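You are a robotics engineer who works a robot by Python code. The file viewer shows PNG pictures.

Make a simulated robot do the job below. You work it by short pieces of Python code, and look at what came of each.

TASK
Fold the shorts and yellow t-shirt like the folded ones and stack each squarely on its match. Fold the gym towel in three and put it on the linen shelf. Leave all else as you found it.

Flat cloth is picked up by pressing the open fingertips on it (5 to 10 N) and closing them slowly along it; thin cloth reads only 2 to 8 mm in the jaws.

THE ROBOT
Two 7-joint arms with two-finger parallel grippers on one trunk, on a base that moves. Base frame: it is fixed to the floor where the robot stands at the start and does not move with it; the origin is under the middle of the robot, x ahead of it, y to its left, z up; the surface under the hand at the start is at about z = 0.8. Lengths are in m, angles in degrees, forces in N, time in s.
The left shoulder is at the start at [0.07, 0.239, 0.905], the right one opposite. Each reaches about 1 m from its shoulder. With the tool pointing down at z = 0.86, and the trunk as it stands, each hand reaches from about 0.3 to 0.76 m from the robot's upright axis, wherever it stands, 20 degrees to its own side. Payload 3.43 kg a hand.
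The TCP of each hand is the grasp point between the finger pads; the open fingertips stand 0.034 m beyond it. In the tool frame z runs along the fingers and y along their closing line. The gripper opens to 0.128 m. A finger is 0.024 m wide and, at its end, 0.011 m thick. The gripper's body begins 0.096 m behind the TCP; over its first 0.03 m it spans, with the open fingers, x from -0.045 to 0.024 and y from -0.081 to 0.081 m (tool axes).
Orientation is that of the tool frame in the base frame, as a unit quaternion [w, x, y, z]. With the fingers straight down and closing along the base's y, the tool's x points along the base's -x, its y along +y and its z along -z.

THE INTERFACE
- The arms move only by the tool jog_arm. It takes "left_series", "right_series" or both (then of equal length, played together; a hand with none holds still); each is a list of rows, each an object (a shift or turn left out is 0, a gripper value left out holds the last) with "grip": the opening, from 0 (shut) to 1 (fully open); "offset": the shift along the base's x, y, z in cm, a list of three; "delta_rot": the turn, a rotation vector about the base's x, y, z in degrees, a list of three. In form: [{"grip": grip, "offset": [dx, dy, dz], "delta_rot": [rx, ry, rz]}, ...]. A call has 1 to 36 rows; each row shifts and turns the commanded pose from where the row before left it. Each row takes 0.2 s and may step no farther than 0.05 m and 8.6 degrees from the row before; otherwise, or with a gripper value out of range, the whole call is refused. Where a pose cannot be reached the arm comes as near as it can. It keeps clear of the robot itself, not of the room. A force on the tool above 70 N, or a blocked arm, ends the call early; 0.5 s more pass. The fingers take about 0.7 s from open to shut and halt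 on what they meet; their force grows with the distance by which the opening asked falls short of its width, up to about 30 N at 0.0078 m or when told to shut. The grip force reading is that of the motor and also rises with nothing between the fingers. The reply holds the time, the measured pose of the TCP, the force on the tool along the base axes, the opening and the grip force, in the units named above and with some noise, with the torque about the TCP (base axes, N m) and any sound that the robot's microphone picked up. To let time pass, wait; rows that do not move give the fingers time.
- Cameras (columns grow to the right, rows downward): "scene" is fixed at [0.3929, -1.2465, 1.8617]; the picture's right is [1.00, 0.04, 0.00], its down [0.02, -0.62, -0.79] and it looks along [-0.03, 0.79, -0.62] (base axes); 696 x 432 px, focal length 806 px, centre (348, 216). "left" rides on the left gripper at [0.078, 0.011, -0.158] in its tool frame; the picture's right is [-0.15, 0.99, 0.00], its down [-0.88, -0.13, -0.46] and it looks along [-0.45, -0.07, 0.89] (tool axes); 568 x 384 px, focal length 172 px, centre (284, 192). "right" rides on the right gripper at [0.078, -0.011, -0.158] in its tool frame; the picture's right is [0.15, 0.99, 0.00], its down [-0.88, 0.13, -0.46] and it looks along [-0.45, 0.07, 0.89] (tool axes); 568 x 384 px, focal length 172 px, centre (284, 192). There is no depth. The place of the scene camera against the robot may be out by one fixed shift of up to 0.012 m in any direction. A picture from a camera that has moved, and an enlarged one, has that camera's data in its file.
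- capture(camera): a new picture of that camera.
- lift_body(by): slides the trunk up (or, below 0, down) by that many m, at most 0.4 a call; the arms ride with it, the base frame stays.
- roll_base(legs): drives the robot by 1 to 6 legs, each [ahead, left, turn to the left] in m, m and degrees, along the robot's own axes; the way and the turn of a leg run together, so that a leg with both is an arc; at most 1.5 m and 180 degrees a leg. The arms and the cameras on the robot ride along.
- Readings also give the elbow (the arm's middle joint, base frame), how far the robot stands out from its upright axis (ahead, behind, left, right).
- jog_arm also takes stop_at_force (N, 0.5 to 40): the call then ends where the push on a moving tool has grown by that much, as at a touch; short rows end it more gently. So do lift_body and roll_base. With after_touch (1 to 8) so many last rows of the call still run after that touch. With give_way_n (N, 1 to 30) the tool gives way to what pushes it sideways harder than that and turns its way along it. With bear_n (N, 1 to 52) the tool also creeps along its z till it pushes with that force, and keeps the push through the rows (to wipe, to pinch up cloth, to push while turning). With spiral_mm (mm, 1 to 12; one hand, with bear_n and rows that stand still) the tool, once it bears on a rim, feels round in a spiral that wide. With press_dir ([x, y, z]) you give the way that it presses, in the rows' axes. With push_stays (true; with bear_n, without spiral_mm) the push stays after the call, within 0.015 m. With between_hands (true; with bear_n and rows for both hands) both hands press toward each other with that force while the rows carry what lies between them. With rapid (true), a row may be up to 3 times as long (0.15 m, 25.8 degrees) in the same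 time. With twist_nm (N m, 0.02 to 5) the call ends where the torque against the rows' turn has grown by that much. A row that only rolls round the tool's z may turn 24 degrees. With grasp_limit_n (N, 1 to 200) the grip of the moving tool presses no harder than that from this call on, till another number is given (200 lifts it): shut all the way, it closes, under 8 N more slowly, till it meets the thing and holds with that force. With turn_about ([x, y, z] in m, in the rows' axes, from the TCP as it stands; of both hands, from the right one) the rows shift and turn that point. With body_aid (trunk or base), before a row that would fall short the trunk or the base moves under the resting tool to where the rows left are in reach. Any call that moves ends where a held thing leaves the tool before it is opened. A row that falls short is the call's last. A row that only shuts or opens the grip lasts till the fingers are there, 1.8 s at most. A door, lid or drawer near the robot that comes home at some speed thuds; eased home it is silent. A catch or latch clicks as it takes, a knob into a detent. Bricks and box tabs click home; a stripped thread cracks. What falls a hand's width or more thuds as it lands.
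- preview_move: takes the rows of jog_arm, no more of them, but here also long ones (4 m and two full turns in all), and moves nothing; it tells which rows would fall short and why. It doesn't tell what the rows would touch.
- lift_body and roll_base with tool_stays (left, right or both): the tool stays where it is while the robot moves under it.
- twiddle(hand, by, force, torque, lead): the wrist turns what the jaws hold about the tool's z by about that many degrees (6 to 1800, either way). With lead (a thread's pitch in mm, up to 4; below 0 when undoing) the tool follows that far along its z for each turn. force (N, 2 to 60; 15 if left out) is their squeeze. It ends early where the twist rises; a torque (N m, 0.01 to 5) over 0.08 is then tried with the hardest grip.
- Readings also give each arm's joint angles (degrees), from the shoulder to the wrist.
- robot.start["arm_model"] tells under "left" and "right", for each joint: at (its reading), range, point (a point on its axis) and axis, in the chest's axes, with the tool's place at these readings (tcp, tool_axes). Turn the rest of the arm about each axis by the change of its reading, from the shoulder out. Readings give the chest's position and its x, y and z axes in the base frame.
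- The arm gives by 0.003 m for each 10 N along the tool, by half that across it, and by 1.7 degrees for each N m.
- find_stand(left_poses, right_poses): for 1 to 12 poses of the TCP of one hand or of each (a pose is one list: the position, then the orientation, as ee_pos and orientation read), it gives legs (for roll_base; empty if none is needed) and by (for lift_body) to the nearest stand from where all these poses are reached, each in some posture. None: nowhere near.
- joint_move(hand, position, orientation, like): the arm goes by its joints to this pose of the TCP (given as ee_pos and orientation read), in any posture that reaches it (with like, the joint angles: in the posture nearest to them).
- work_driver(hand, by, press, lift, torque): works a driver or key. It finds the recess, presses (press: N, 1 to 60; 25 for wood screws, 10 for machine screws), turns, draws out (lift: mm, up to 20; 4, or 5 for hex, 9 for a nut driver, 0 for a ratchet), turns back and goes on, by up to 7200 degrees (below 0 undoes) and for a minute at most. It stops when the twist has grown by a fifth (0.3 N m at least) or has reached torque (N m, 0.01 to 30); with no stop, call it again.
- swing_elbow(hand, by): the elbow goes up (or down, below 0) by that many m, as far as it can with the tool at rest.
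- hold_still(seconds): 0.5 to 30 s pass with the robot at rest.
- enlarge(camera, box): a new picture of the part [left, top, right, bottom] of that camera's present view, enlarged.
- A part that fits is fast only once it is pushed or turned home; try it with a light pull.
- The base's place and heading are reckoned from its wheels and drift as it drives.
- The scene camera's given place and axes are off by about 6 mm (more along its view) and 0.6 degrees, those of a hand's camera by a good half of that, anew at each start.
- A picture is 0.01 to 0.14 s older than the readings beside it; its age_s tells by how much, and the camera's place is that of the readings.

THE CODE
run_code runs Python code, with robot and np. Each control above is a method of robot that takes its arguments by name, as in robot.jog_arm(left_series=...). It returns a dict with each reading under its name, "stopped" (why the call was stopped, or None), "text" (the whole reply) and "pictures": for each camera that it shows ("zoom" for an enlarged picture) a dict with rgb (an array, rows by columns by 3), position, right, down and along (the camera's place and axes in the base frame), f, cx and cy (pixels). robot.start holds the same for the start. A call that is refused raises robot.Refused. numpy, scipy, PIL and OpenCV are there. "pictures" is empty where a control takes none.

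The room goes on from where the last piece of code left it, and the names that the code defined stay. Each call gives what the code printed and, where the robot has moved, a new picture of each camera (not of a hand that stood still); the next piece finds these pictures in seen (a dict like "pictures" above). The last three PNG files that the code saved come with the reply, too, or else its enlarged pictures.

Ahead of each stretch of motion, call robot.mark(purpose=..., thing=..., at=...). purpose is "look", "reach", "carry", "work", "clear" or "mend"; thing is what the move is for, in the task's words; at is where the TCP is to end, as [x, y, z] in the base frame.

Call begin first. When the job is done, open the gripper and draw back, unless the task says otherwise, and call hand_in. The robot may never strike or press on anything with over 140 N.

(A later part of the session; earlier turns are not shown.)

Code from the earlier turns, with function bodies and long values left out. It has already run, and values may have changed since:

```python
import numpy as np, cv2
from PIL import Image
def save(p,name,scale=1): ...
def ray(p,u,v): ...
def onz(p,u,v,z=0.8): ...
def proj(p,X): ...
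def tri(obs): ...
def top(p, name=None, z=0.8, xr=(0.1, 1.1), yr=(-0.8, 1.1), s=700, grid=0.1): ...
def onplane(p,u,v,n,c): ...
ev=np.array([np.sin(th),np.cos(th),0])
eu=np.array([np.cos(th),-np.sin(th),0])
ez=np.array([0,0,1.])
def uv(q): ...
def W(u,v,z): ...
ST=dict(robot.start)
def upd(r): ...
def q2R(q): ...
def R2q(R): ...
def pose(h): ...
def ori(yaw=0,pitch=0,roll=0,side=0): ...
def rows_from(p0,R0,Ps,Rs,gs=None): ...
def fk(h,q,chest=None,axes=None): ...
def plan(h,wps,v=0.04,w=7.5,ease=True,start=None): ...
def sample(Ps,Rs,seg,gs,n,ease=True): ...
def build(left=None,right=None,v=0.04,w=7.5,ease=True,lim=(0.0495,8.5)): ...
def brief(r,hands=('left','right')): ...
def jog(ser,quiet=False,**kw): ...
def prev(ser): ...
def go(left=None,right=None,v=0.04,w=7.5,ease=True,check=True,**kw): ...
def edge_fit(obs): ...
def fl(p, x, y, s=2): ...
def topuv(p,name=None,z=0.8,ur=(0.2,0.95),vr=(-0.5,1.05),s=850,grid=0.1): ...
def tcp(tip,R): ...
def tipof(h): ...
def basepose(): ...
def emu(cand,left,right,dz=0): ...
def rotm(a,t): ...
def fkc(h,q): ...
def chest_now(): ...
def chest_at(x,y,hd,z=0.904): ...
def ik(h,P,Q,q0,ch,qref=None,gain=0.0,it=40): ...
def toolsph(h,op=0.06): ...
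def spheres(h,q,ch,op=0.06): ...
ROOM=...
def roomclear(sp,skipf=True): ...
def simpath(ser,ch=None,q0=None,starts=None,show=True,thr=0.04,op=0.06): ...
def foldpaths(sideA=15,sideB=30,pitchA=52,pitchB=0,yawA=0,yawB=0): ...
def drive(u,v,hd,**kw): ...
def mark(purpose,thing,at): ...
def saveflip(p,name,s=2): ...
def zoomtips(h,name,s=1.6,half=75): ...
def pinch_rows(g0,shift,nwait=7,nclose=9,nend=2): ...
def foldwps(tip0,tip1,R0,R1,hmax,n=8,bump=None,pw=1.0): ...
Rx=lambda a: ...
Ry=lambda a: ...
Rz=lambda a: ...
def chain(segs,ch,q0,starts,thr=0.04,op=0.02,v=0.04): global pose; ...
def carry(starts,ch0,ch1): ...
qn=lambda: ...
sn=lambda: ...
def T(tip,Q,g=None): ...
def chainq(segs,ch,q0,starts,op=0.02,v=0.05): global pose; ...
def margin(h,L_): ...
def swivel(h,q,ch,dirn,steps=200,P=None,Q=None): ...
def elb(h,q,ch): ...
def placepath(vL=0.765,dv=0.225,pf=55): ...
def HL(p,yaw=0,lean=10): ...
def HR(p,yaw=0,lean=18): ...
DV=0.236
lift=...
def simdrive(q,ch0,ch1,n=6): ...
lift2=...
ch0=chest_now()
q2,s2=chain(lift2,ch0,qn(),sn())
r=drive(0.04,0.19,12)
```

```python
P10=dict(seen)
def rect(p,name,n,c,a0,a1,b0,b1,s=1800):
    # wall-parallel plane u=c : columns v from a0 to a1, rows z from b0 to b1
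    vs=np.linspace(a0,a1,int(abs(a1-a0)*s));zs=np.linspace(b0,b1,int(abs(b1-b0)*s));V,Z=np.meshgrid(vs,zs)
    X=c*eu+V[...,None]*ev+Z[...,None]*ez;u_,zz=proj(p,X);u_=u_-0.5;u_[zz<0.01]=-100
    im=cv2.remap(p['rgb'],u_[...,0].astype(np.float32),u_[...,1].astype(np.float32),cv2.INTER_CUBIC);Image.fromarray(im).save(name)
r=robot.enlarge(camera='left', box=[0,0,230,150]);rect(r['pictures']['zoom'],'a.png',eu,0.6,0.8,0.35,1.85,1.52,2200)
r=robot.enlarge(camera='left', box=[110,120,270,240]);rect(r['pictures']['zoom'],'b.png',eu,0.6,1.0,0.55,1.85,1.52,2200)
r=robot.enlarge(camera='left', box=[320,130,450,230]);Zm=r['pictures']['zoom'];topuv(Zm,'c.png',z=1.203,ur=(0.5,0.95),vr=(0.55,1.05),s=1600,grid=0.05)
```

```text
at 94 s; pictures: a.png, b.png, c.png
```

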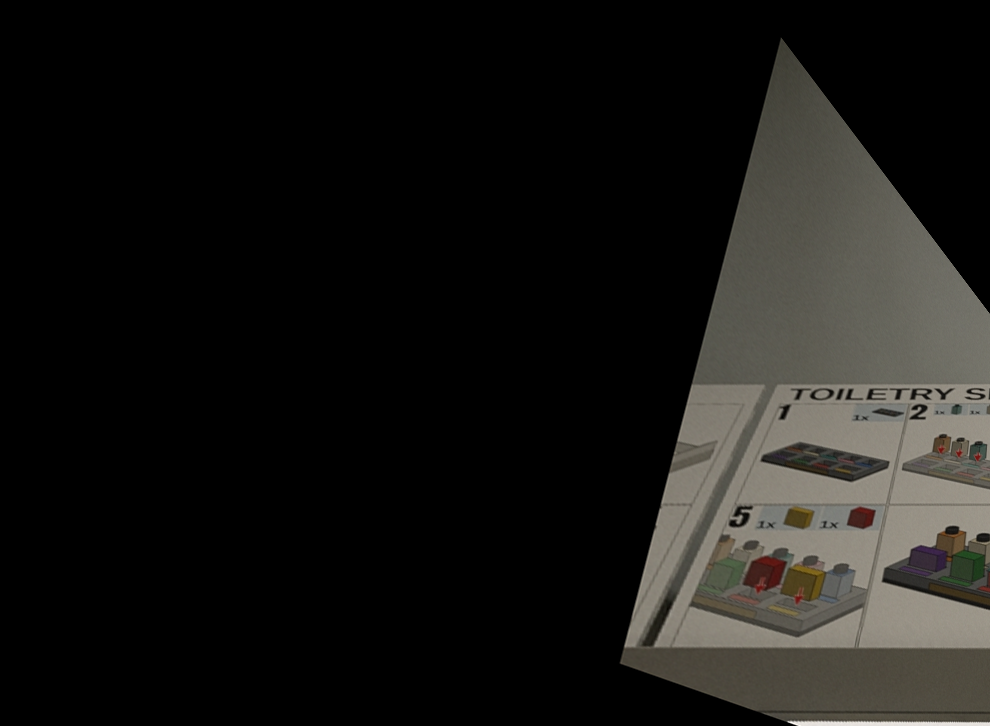

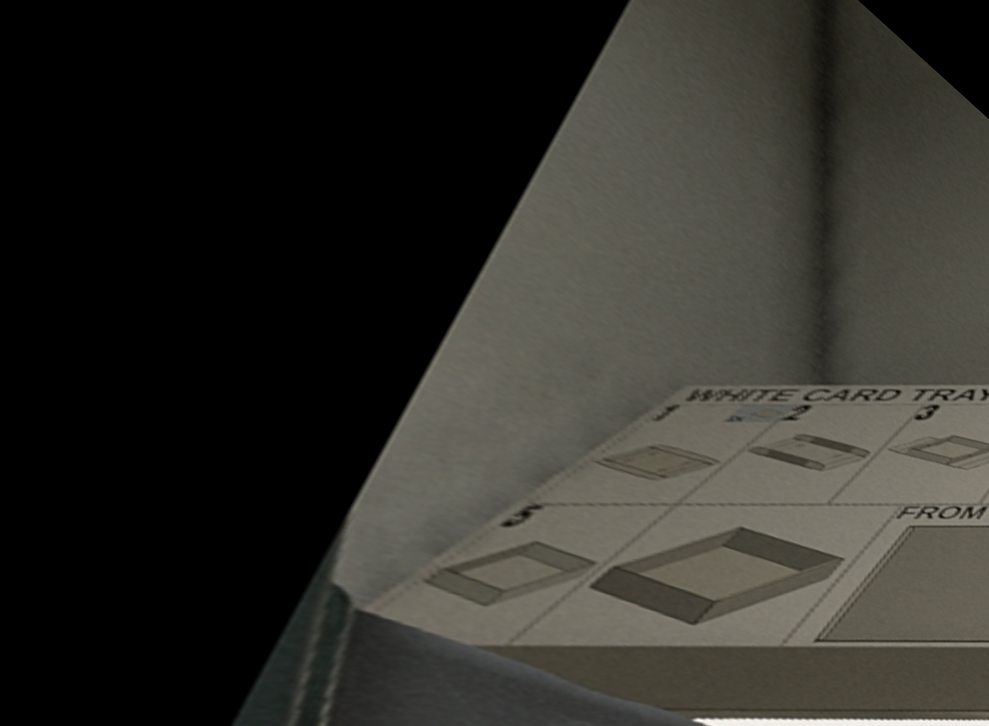

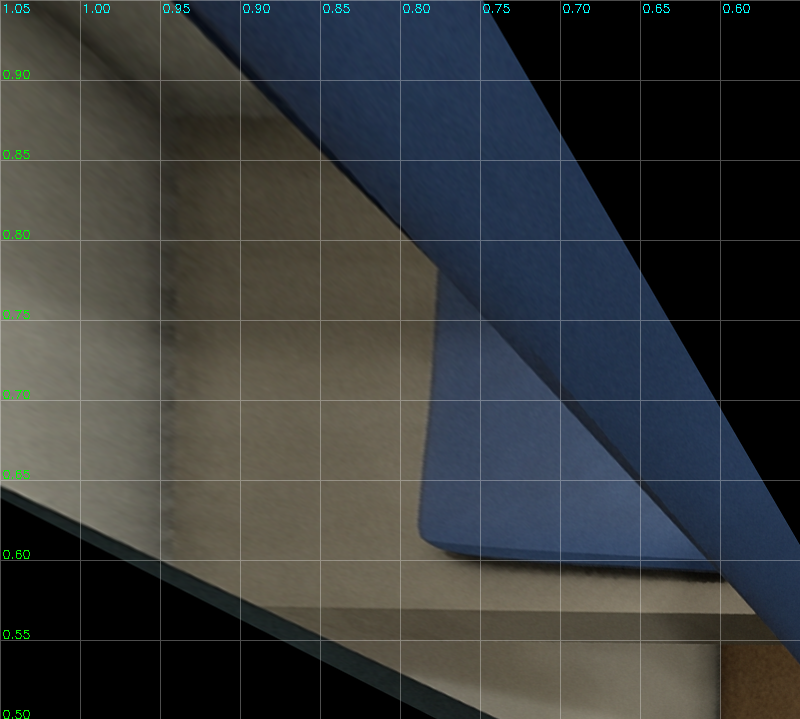

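```python
for i,vb in enumerate((-0.337,0.285,0.864)): ROOM['br%d'%i]=((0.72,vb-0.015,1.45),(0.9,vb+0.015,1.53))
ROOM['shelf']=((0.578,-0.43,1.15),(0.9,0.99,1.19))
print(uv(tipof('left')),uv(tipof('right')))
def two(pts,dv=None,g=0):
    dv=DV if dv is None else dv
    return [T(W(u_,v_,z_),HL(p_),g) for u_,v_,z_,p_ in pts],[T(W(u_,v_-dv,z_),HR(p_),g) for u_,v_,z_,p_ in pts]
Lw,Rw=two([(0.57,0.56,1.457,102),(0.72,0.68,1.455,109),(0.85,0.768,1.455,109)])
ser=build(Lw,Rw,v=0.025,w=5);t=prev(ser);print(t);o=simpath(ser,op=0.01)
ok=all(v[0]>0.012 for v in o[1].values())
if ok and 'every row' in t:
    r=jog(ser)
    for h in('left','right'):print({k:v for k,v in roomclear(spheres(h,ST[h+'_joint angles'],chest_now(),0.01)).items() if v[0]<0.08})
```

```text
[0.489 0.485 1.47 ] [0.548 0.256 1.47 ]
every row is in reach
clear: {('left', 'upper'): (0.029, 'row', 14, 'sph', 10)} arms 0.058 2 ikerr {'left': np.float64(0.0), 'right': np.float64(0.0)}
  end q left [ 115.   25.  -87.   48. -147.   15.  -26.]
  end q right [ 131.    2. -112.   60. -153.   55.  -90.]
t 99.2 stopped: None
  left [0.941, 0.6022, 1.4438] uv [0.818 0.761 1.444] F [0.7, -0.8, -0.4] open 0.0038 gf 29.8 elb [0.405, 0.649, 1.236] q [119.0, 25.5, -94.9, 50.3, -153.1, 14.6, -13.5]
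  right [0.9, 0.3654, 1.4441] uv [0.82  0.52  1.444] F [4.4, -1.2, -5.0] open 0.007 gf 24.0 elb [0.518, 0.034, 1.311] q [129.6, 3.0, -107.7, 61.6, -155.9, 57.3, -92.9]
   left joints allow a turn about the tool's z of [180.0, -290.0];   right joints allow a turn about the tool's z of [270.0, -100.0];   trunk travel left (down, up) [-0.525, 0.415];   robot x, y, heading [0.0747, 0.1778, 11.7];   chest position [0.0774, 0.1791, 1.0443];
{'upper': (0.022, 10), 'wall': (0.049, 5), 'br2': (0.068, 15)}
{'shelf': (0.073, 35), 'upper': (0.044, 0), 'wall': (0.048, 0)}
at 99 s; pictures: scene, right, left
```

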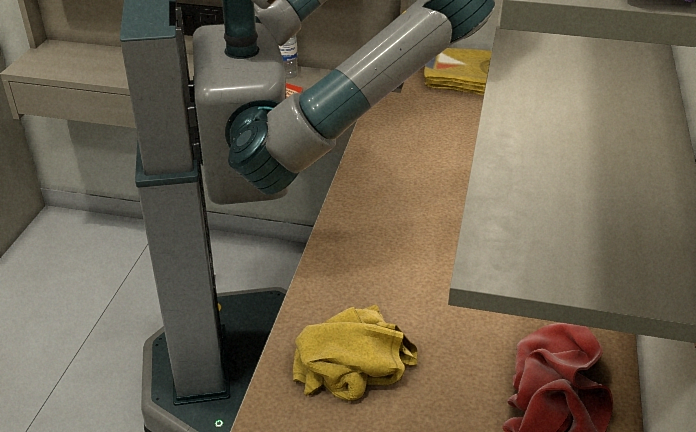

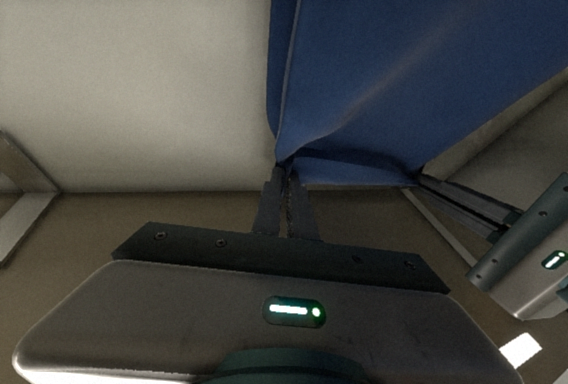

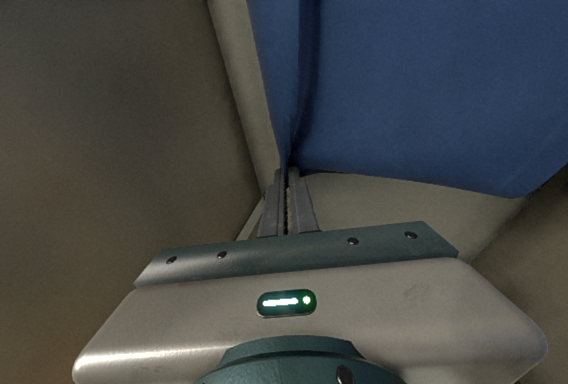

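```python
P11=dict(seen);p=P11['left']
for vv in (0.73,0.75,0.77): print(vv,[np.round(uv(onplane(p,x,y,ev,vv)),3) for x,y in [(525,197),(450,185),(380,173),(567,160)]])
r=robot.enlarge(camera='left', box=[400,100,568,260]);save(r['pictures']['zoom'],'a.png',1.6)
Image.fromarray(np.clip((p['rgb']/255.)**0.55*255,0,255).astype(np.uint8)).resize((1136,768)).save('b.png')
print(uv(p['position']))
```

```text
0.73 [array([0.787, 0.73 , 1.299]), array([0.794, 0.73 , 1.327]), array([0.806, 0.73 , 1.362]), array([0.827, 0.73 , 1.259])]
0.75 [array([0.814, 0.75 , 1.274]), array([0.824, 0.75 , 1.31 ]), array([0.839, 0.75 , 1.356]), array([0.866, 0.75 , 1.224])]
0.77 [array([0.842, 0.77 , 1.25 ]), array([0.854, 0.77 , 1.293]), array([0.871, 0.77 , 1.349]), array([0.905, 0.77 , 1.189])]
[0.687 0.658 1.386]
at 100 s; pictures: a.png, b.png
```

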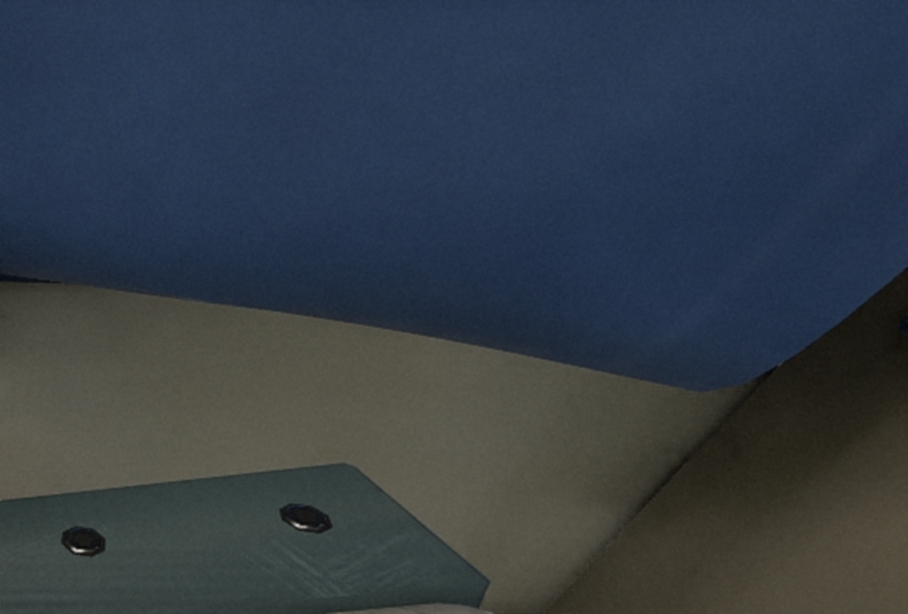

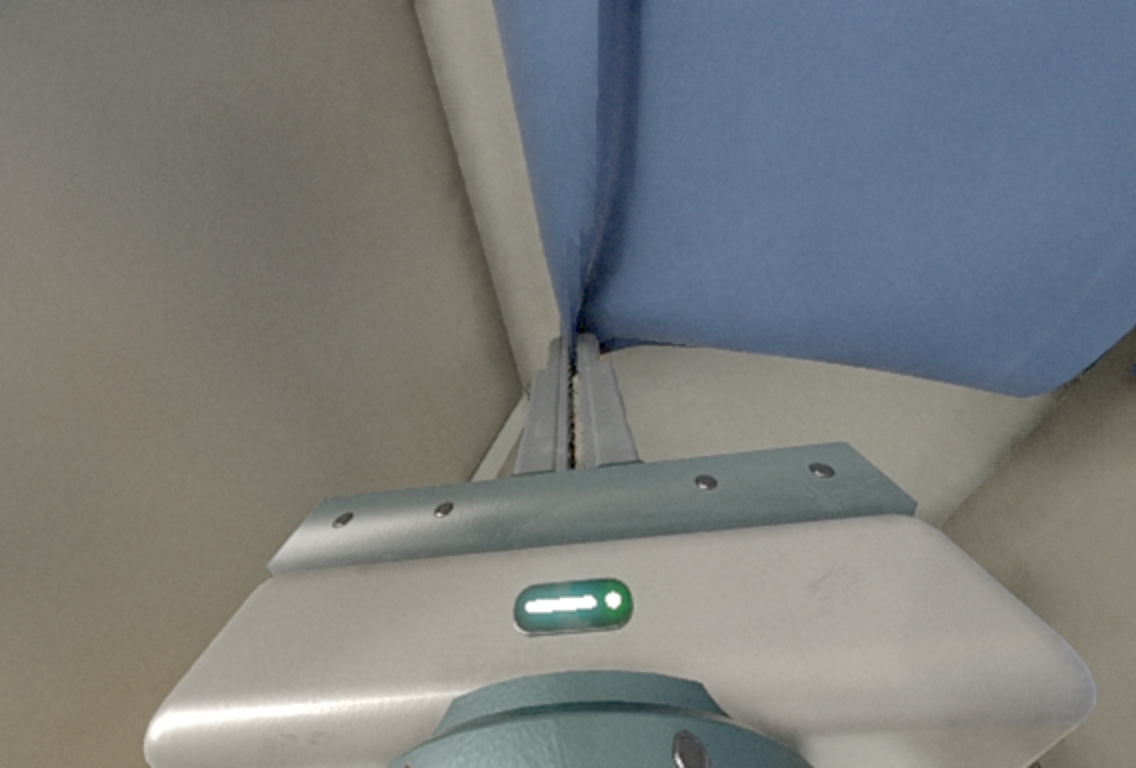

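```python
mark('carry','the shorts',tcp(W(0.632,0.537,1.228),HR(55)))
lay=[(0.866,0.768,1.447,108),(0.842,0.768,1.423,104),(0.795,0.769,1.383,95),(0.735,0.771,1.325,80),(0.68,0.772,1.27,66),(0.632,0.773,1.228,55)]
Lw,Rw=two(lay)
ser=build(Lw,Rw,v=0.02,w=5);t=prev(ser);print(t);o=simpath(ser,op=0.01)
if 'every row' in t:
    r=go(Lw[:4],Rw[:4],v=0.018,w=4)
    for h in('left','right'):print({k:v for k,v in roomclear(spheres(h,ST[h+'_joint angles'],chest_now(),0.01)).items() if v[0]<0.08})
```

```text
every row is in reach
clear: {('left', 'shelf'): (0.023, 'row', 16, 'sph', 5), ('left', 'upper'): (0.032, 'row', 0, 'sph', 10), ('left', 'wall'): (0.03, 'row', 0, 'sph', 5), ('right', 'shelf'): (0.03, 'row', 16, 'sph', 0), ('right', 'wall'): (0.03, 'row', 0, 'sph', 0)} arms 0.061 5 ikerr {'left': np.float64(0.0), 'right': np.float64(0.0)}
  end q left [ 149.   44. -130.   89.  -78.   48.  -65.]
  end q right [ 131.    3.  -91.   86. -105.   87.  -84.]
t 103.0 stopped: None
  left [0.8275, 0.6275, 1.3301] uv [0.702 0.765 1.33 ] F [0.7, -0.4, 0.3] open 0.0038 gf 29.8 elb [0.273, 0.721, 1.3] q [139.9, 39.6, -122.4, 80.9, -104.6, 28.3, -41.5]
  right [0.7849, 0.3906, 1.3311] uv [0.702 0.525 1.331] F [4.0, -0.5, -2.9] open 0.007 gf 24.2 elb [0.503, 0.023, 1.331] q [132.4, 4.2, -98.1, 80.6, -127.8, 79.0, -91.9]
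   left joints allow a turn about the tool's z of [140.0, -230.0];   right joints allow a turn about the tool's z of [290.0, -90.0];   trunk travel left (down, up) [-0.525, 0.415];   robot x, y, heading [0.0747, 0.1778, 11.7];   chest position [0.0764, 0.1794, 1.0446];
{'upper': (0.075, 12), 'tv': (0.07, 35)}
{'shelf': (0.075, 28)}
at 103 s; pictures: scene, right, left
```

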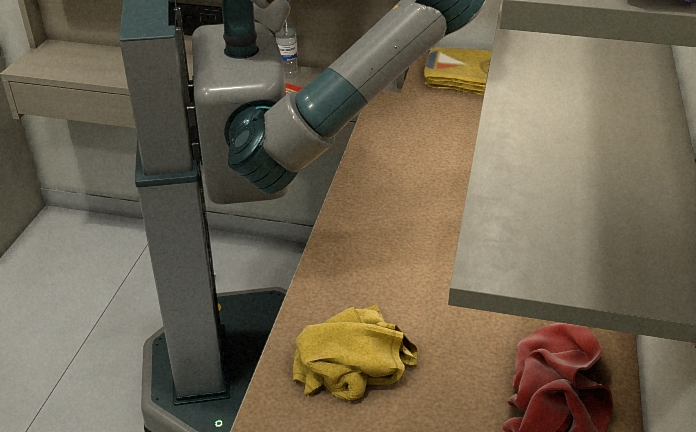

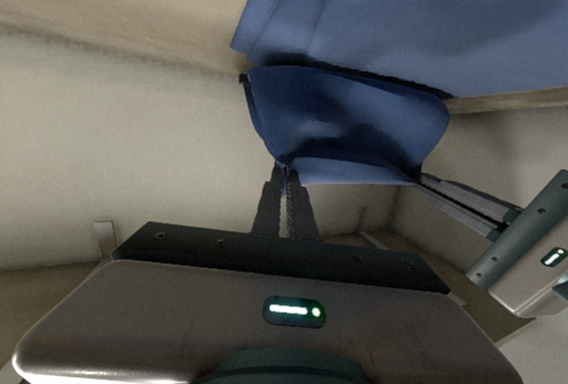

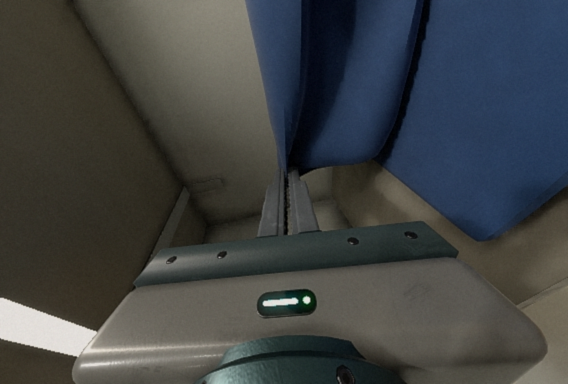

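```python
P12=dict(seen)
a=topuv(P12['left'],z=1.203,ur=(0.5,0.95),vr=(0.42,0.9),s=1400,grid=0.05);b=topuv(P12['right'],z=1.203,ur=(0.5,0.95),vr=(0.42,0.9),s=1400,grid=0.05)
Image.fromarray(np.hstack([a,b])).save('a.png')
r=robot.enlarge(camera='right', box=[215,10,475,186]);z=r['pictures']['zoom'];z['rgb']=np.clip((z['rgb']/255.)**0.7*255,0,255).astype(np.uint8);saveflip(z,'b.png',2)
```

```text
at 103 s; pictures: a.png, b.png
```

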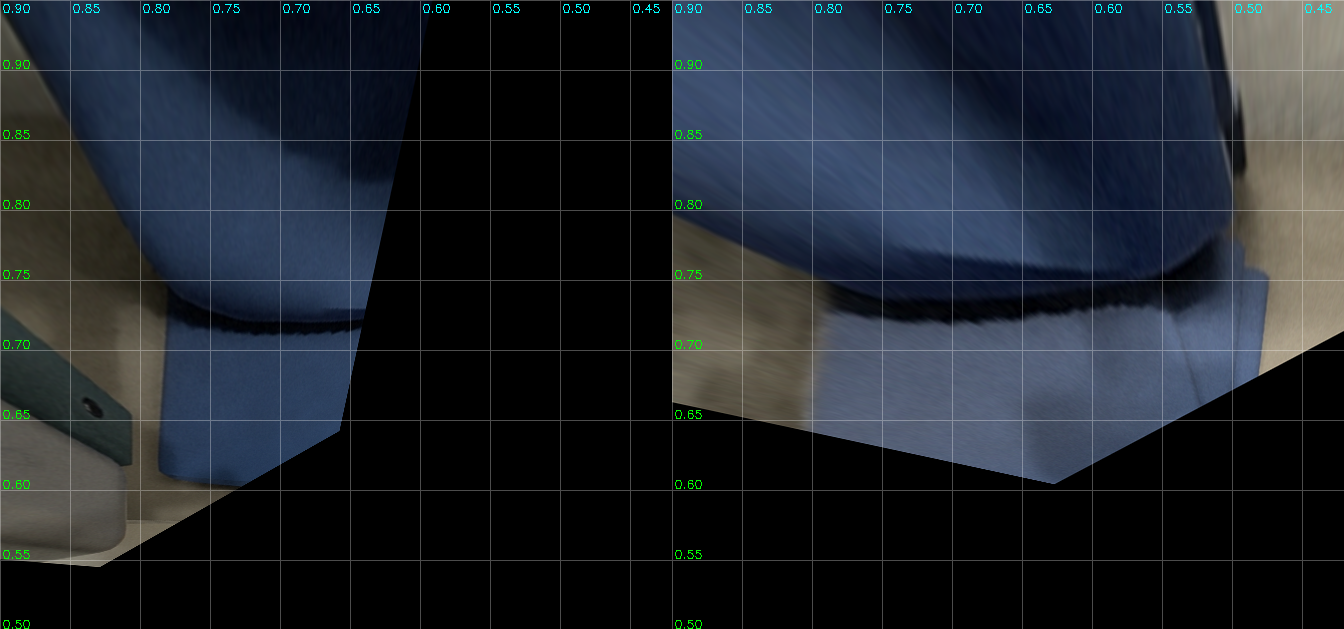

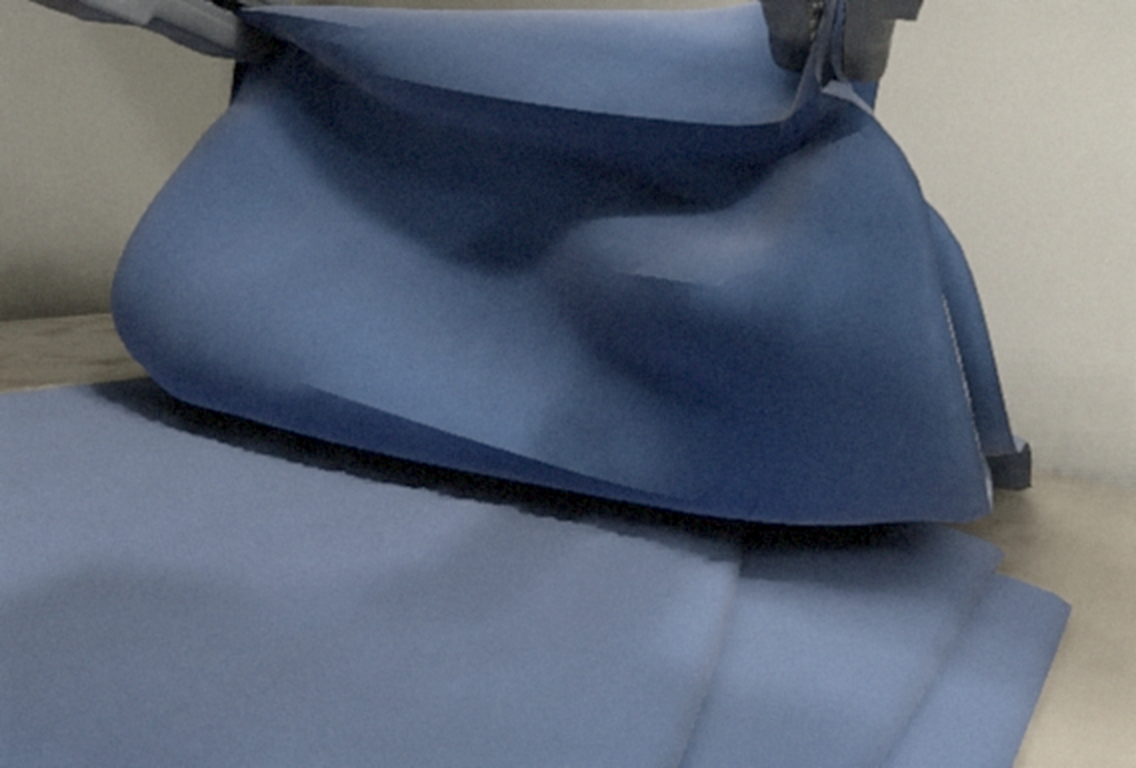

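```python
lay=[(0.68,0.772,1.28,68),(0.645,0.773,1.245,58),(0.630,0.773,1.231,55)]
Lw,Rw=two(lay)
r=go(Lw,Rw,v=0.016,w=4)
for h in('left','right'):print({k:v for k,v in roomclear(spheres(h,ST[h+'_joint angles'],chest_now(),0.01)).items() if v[0]<0.08})
def cap(h): return robot.capture(camera=h)['pictures'][h]
def bright(p,g=0.7): q=dict(p);q['rgb']=np.clip((p['rgb']/255.)**g*255,0,255).astype(np.uint8);return q
r=robot.enlarge(camera='right', box=[200,60,480,250]);saveflip(bright(r['pictures']['zoom']),'b.png',2)
r=robot.enlarge(camera='left', box=[180,30,460,220]);saveflip(bright(r['pictures']['zoom']),'a.png',2)
```

```text
t 105.6 stopped: None
  left [0.7313, 0.6422, 1.2517] uv [0.605 0.763 1.252] F [0.7, 0.5, 1.1] open 0.0038 gf 29.4 elb [0.226, 0.749, 1.295] q [144.9, 46.2, -120.8, 88.9, -82.2, 53.6, -64.1]
  right [0.6891, 0.4064, 1.2501] uv [0.605 0.523 1.25 ] F [4.8, 0.1, -0.4] open 0.007 gf 23.9 elb [0.505, 0.035, 1.326] q [130.7, 2.6, -88.5, 85.2, -106.3, 89.7, -85.1]
   left joints allow a turn about the tool's z of [100.0, -240.0];   right joints allow a turn about the tool's z of [270.0, -80.0];   the left forearm leant on something, up to 18 N ;   trunk travel left (down, up) [-0.525, 0.415];   robot x, y, heading [0.0749, 0.1775, 11.7];   chest position [0.0773, 0.1763, 1.045];
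{'shelf': (0.033, 5), 'tv': (0.053, 35)}
{'shelf': (0.039, 0)}
at 106 s; pictures: scene, right, left, b.png, a.png
```

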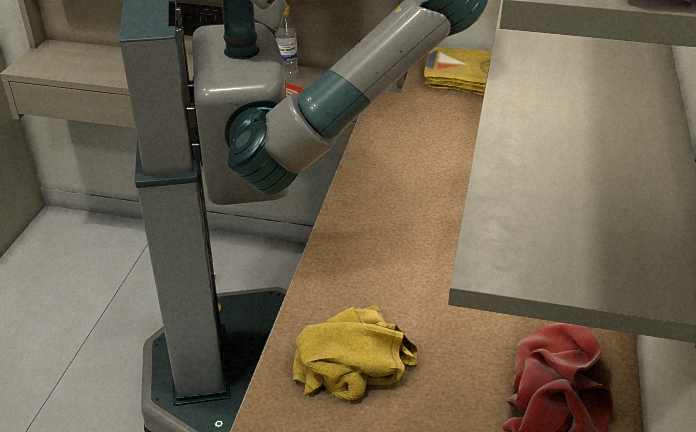

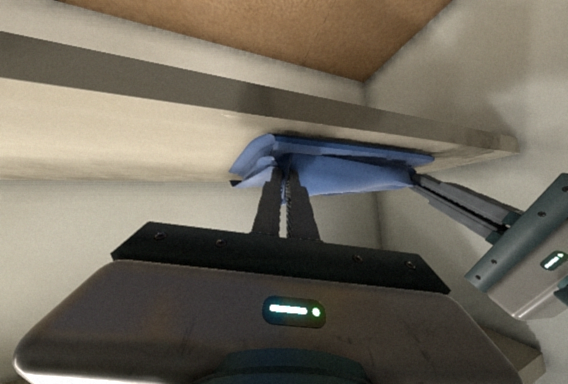

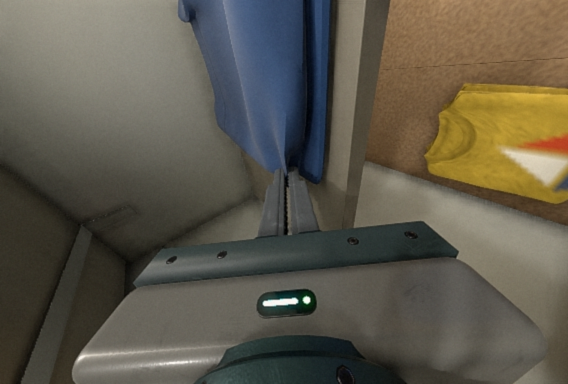

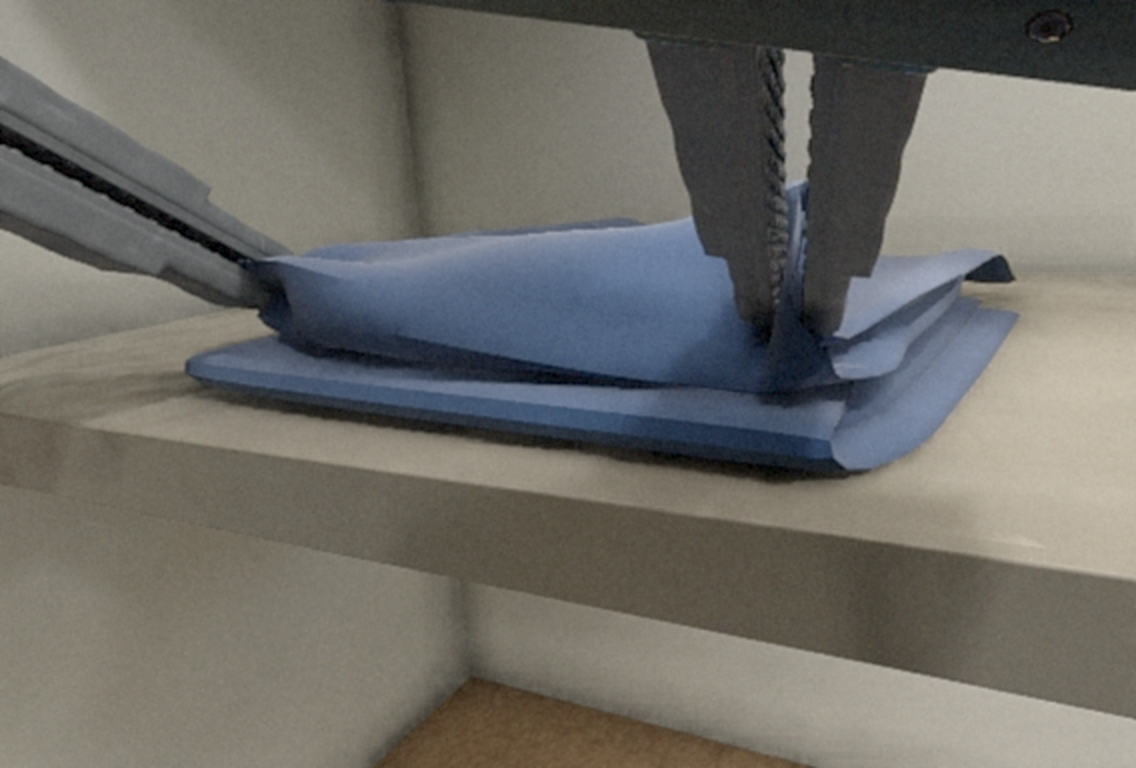

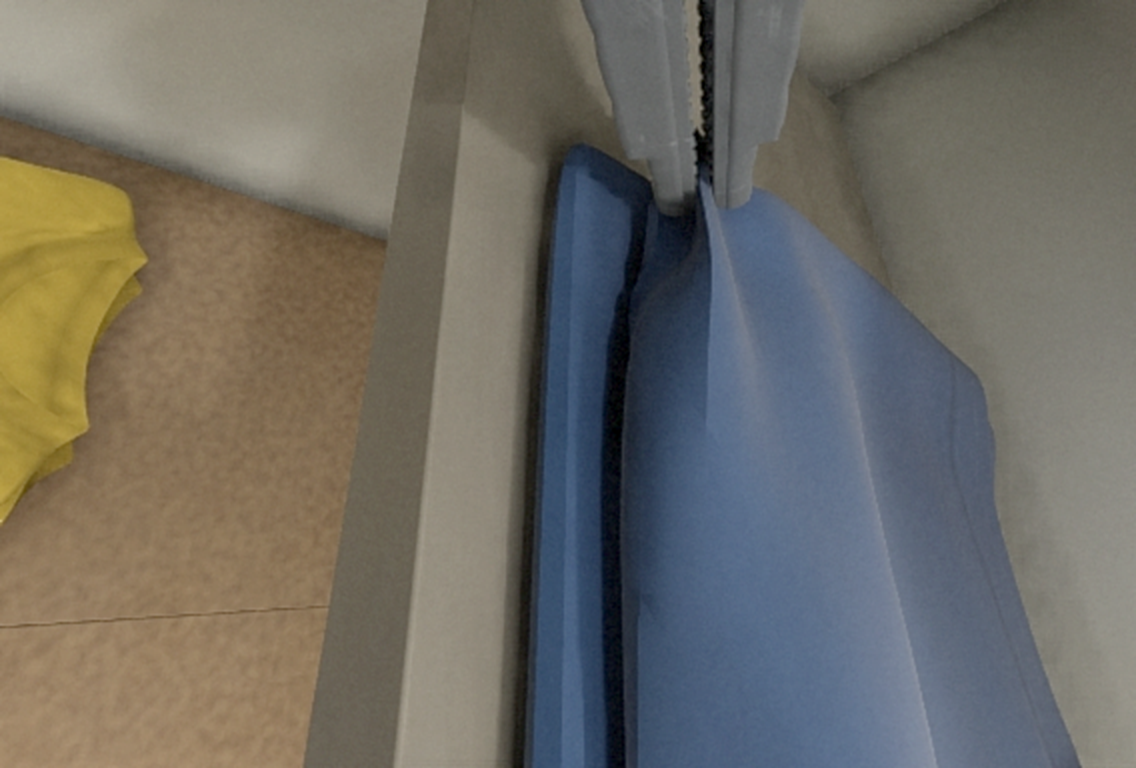

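```python
ch=chest_now();q=np.array(ST['left_joint angles'])
print(uv(ST['left_elbow']),[np.round(uv(ch[1]@x+ch[0]),3) for x in fkc('left',q)[2]])
for d in(1,-1):
    sw=swivel('left',q,ch,d,steps=40);print(d,[(np.round(elb('left',x,ch),3)) for x in sw[::4]],np.round(sw[-1]))
p=P10['left'];Image.fromarray(bright(p)['rgb']).resize((1136,768)).save('a.png')
```

```text
[0.088 0.777 1.295] [array([0.045, 0.365, 1.045]), array([0.017, 0.435, 1.045]), array([0.029, 0.54 , 1.118]), array([0.089, 0.777, 1.295]), array([0.193, 0.778, 1.338]), array([0.409, 0.722, 1.39 ]), array([0.453, 0.731, 1.359])]
1 [array([0.089, 0.777, 1.295]), array([0.081, 0.762, 1.316]), array([0.076, 0.745, 1.337])] [ 156.   39. -143.   89.  -67.   40.  -69.]
-1 [array([0.089, 0.777, 1.295]), array([0.098, 0.79 , 1.274]), array([0.109, 0.799, 1.254]), array([0.121, 0.807, 1.234]), array([0.135, 0.812, 1.214]), array([0.149, 0.816, 1.194]), array([0.166, 0.817, 1.175]), array([0.184, 0.815, 1.156]), array([0.203, 0.811, 1.137]), array([0.225, 0.804, 1.118]), array([0.247, 0.793, 1.102])] [  95.   37.  -35.   89. -122.  100.  -74.]
at 106 s; pictures: a.png
```

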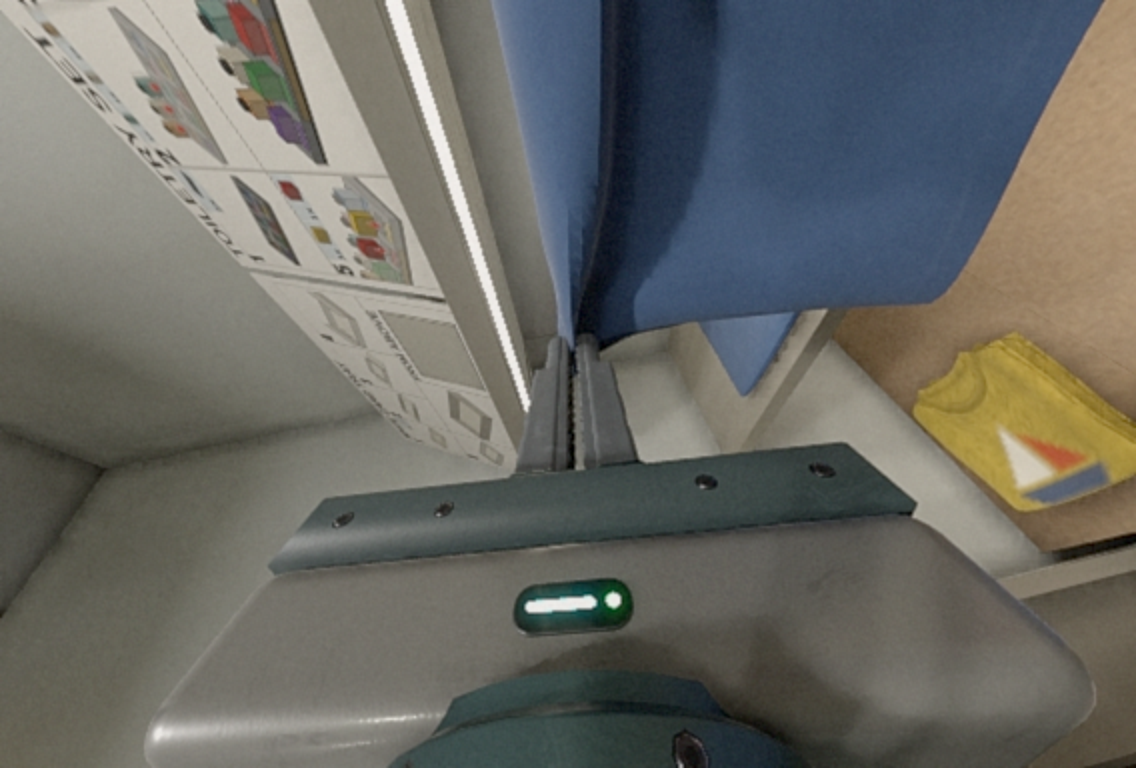

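```python
mark('mend','the shorts',pose('left')[0])
r=upd(robot.swing_elbow(hand='left',by=0.04));brief(r)
ROOM['tv']=((-0.9,0.84,0.95),(0.22,1.0,2.0));ROOM['board']=((-0.9,0.90,0.7),(0.33,1.0,2.0))
print(uv(ST['left_elbow']),roomclear(spheres('left',ST['left_joint angles'],chest_now(),0.01)))
```

```text
t 106.7 stopped: None
  left [0.7295, 0.6475, 1.2508] uv [0.602 0.768 1.251] F [0.7, 0.1, 0.6] open 0.0038 gf 30.1 elb [0.209, 0.725, 1.33] q [152.4, 41.9, -134.7, 88.7, -73.5, 45.4, -66.7]
  right [0.6875, 0.4106, 1.2501] uv [0.603 0.527 1.25 ] F [3.4, 0.2, -1.2] open 0.007 gf 23.7 elb [0.505, 0.035, 1.325] q [130.7, 2.7, -88.4, 85.0, -106.2, 89.6, -85.3]
   the left forearm leant on something, up to 20 N ;   trunk travel left (down, up) [-0.525, 0.415];   robot x, y, heading [0.0747, 0.1778, 11.7];   chest position [0.0757, 0.1799, 1.0437];
[0.076 0.751 1.33 ] {'table': (0.266, 42), 'side': (0.42, 42), 'shelf': (0.033, 5), 'upper': (0.119, 13), 'wall': (0.263, 0), 'lwall': (0.162, 35), 'tv': (0.017, 35), 'desk': (0.339, 42), 'br0': (0.988, 28), 'br1': (0.423, 28), 'br2': (0.194, 11), 'board': (0.077, 35)}
at 107 s; pictures: scene, right, left
```

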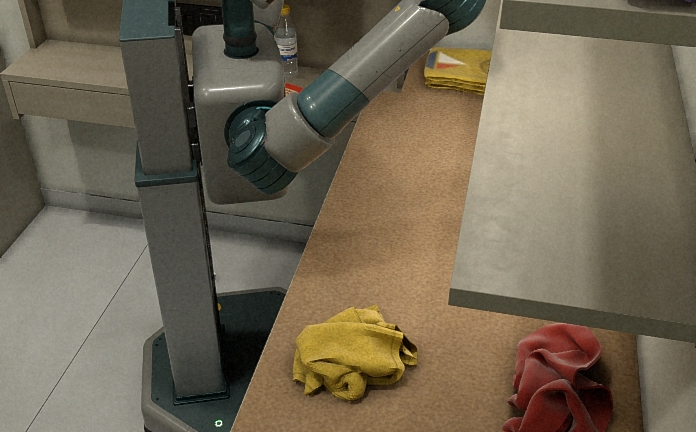

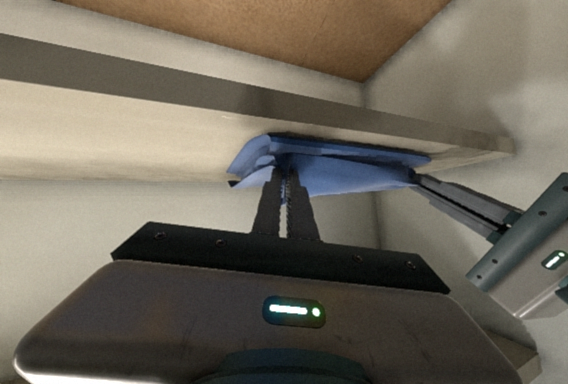

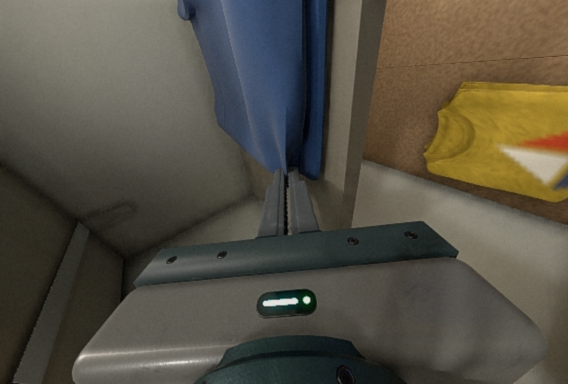

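```python
Lw,Rw=two([(0.622,0.771,1.228,51)])
r=go(Lw,Rw,v=0.01,w=3,quiet=True);print([k for k in r if 'leant' in k])
op={'left_series':[{'grip':0.12},{'grip':0.22},{'grip':0.24}],'right_series':[{'grip':0.12},{'grip':0.24},{'grip':0.28}]}
Lw=[T(W(0.606,0.762,1.255),HL(45),0.24),T(W(0.60,0.72,1.29),HL(45),0.3),T(W(0.60,0.62,1.33),HL(48),0.4)]
Rw=[T(W(0.606,0.532,1.255),HR(48),0.28),T(W(0.60,0.49,1.29),HR(48),0.3),T(W(0.58,0.39,1.33),HR(50),0.4)]
mark('clear','the shorts',Lw[-1][0])
r=jog(op,quiet=True);print([k for k in r if 'leant' in k])
ser=build(Lw,Rw,v=0.025,w=5);t=prev(ser);print(t);o=simpath(ser,op=0.04)
if 'every row' in t and min(v[0] for v in o[1].values())>0.005: r=jog(ser)
```

```text
[]
[]
every row is in reach
clear: {('left', 'shelf'): (0.024, 'row', 0, 'sph', 5), ('left', 'tv'): (0.02, 'row', 0, 'sph', 35), ('right', 'shelf'): (0.038, 'row', 0, 'sph', 0)} arms 0.053 2 ikerr {'left': np.float64(0.0), 'right': np.float64(0.0)}
  end q left [ 158.   29. -126.   83.  -63.   63.  -62.]
  end q right [139.  17. -79.  93. -92.  99. -91.]
t 117.5 stopped: None
  left [0.6758, 0.5007, 1.353] uv [0.575 0.613 1.353] F [0.5, 0.9, 0.7] open 0.0499 gf 0.0 elb [0.233, 0.658, 1.377] q [152.9, 31.6, -114.2, 83.2, -71.0, 70.6, -58.8]
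  right [0.6143, 0.2751, 1.3506] uv [0.555 0.381 1.351] F [2.7, -0.1, -1.9] open 0.0496 gf 0.0 elb [0.469, -0.077, 1.369] q [139.7, 16.4, -78.8, 92.1, -91.9, 100.0, -90.6]
   left joints allow a turn about the tool's z of [110.0, -240.0];   right joints allow a turn about the tool's z of [260.0, -80.0];   trunk travel left (down, up) [-0.525, 0.415];   robot x, y, heading [0.0747, 0.1778, 11.7];   chest position [0.0756, 0.1785, 1.044];
at 117 s; pictures: scene, right, left
```

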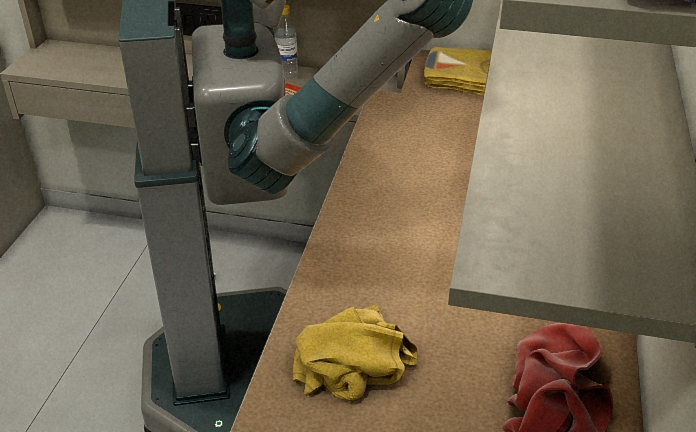

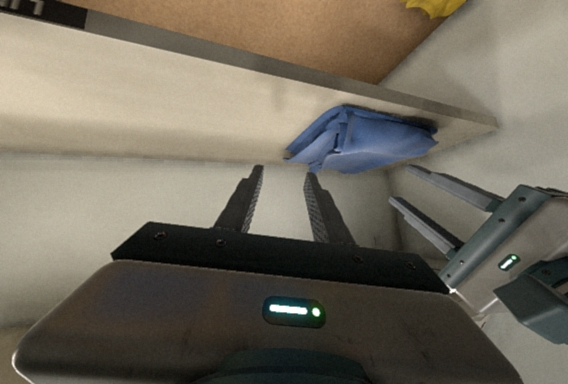

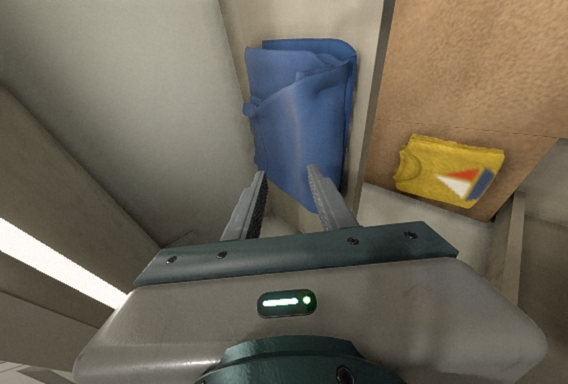

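```python
P13=dict(seen)
r=robot.enlarge(camera='right', box=[275,80,450,198]);Zr=r['pictures']['zoom'];saveflip(bright(Zr,0.8),'a.png',2)
r=robot.enlarge(camera='left', box=[160,25,445,218]);Zl=r['pictures']['zoom']
Image.fromarray(np.rot90(bright(Zl,0.8)['rgb'][:,120:450],-1)).resize((384*3,330*3),Image.LANCZOS).save('b.png')
a=topuv(Zl,z=1.22,ur=(0.53,0.95),vr=(0.42,0.87),s=1500,grid=0.05);b=topuv(Zr,z=1.22,ur=(0.53,0.95),vr=(0.42,0.87),s=1500,grid=0.05)
Image.fromarray(np.hstack([a,b])).save('c.png')
```

```text
at 117 s; pictures: a.png, b.png, c.png
```

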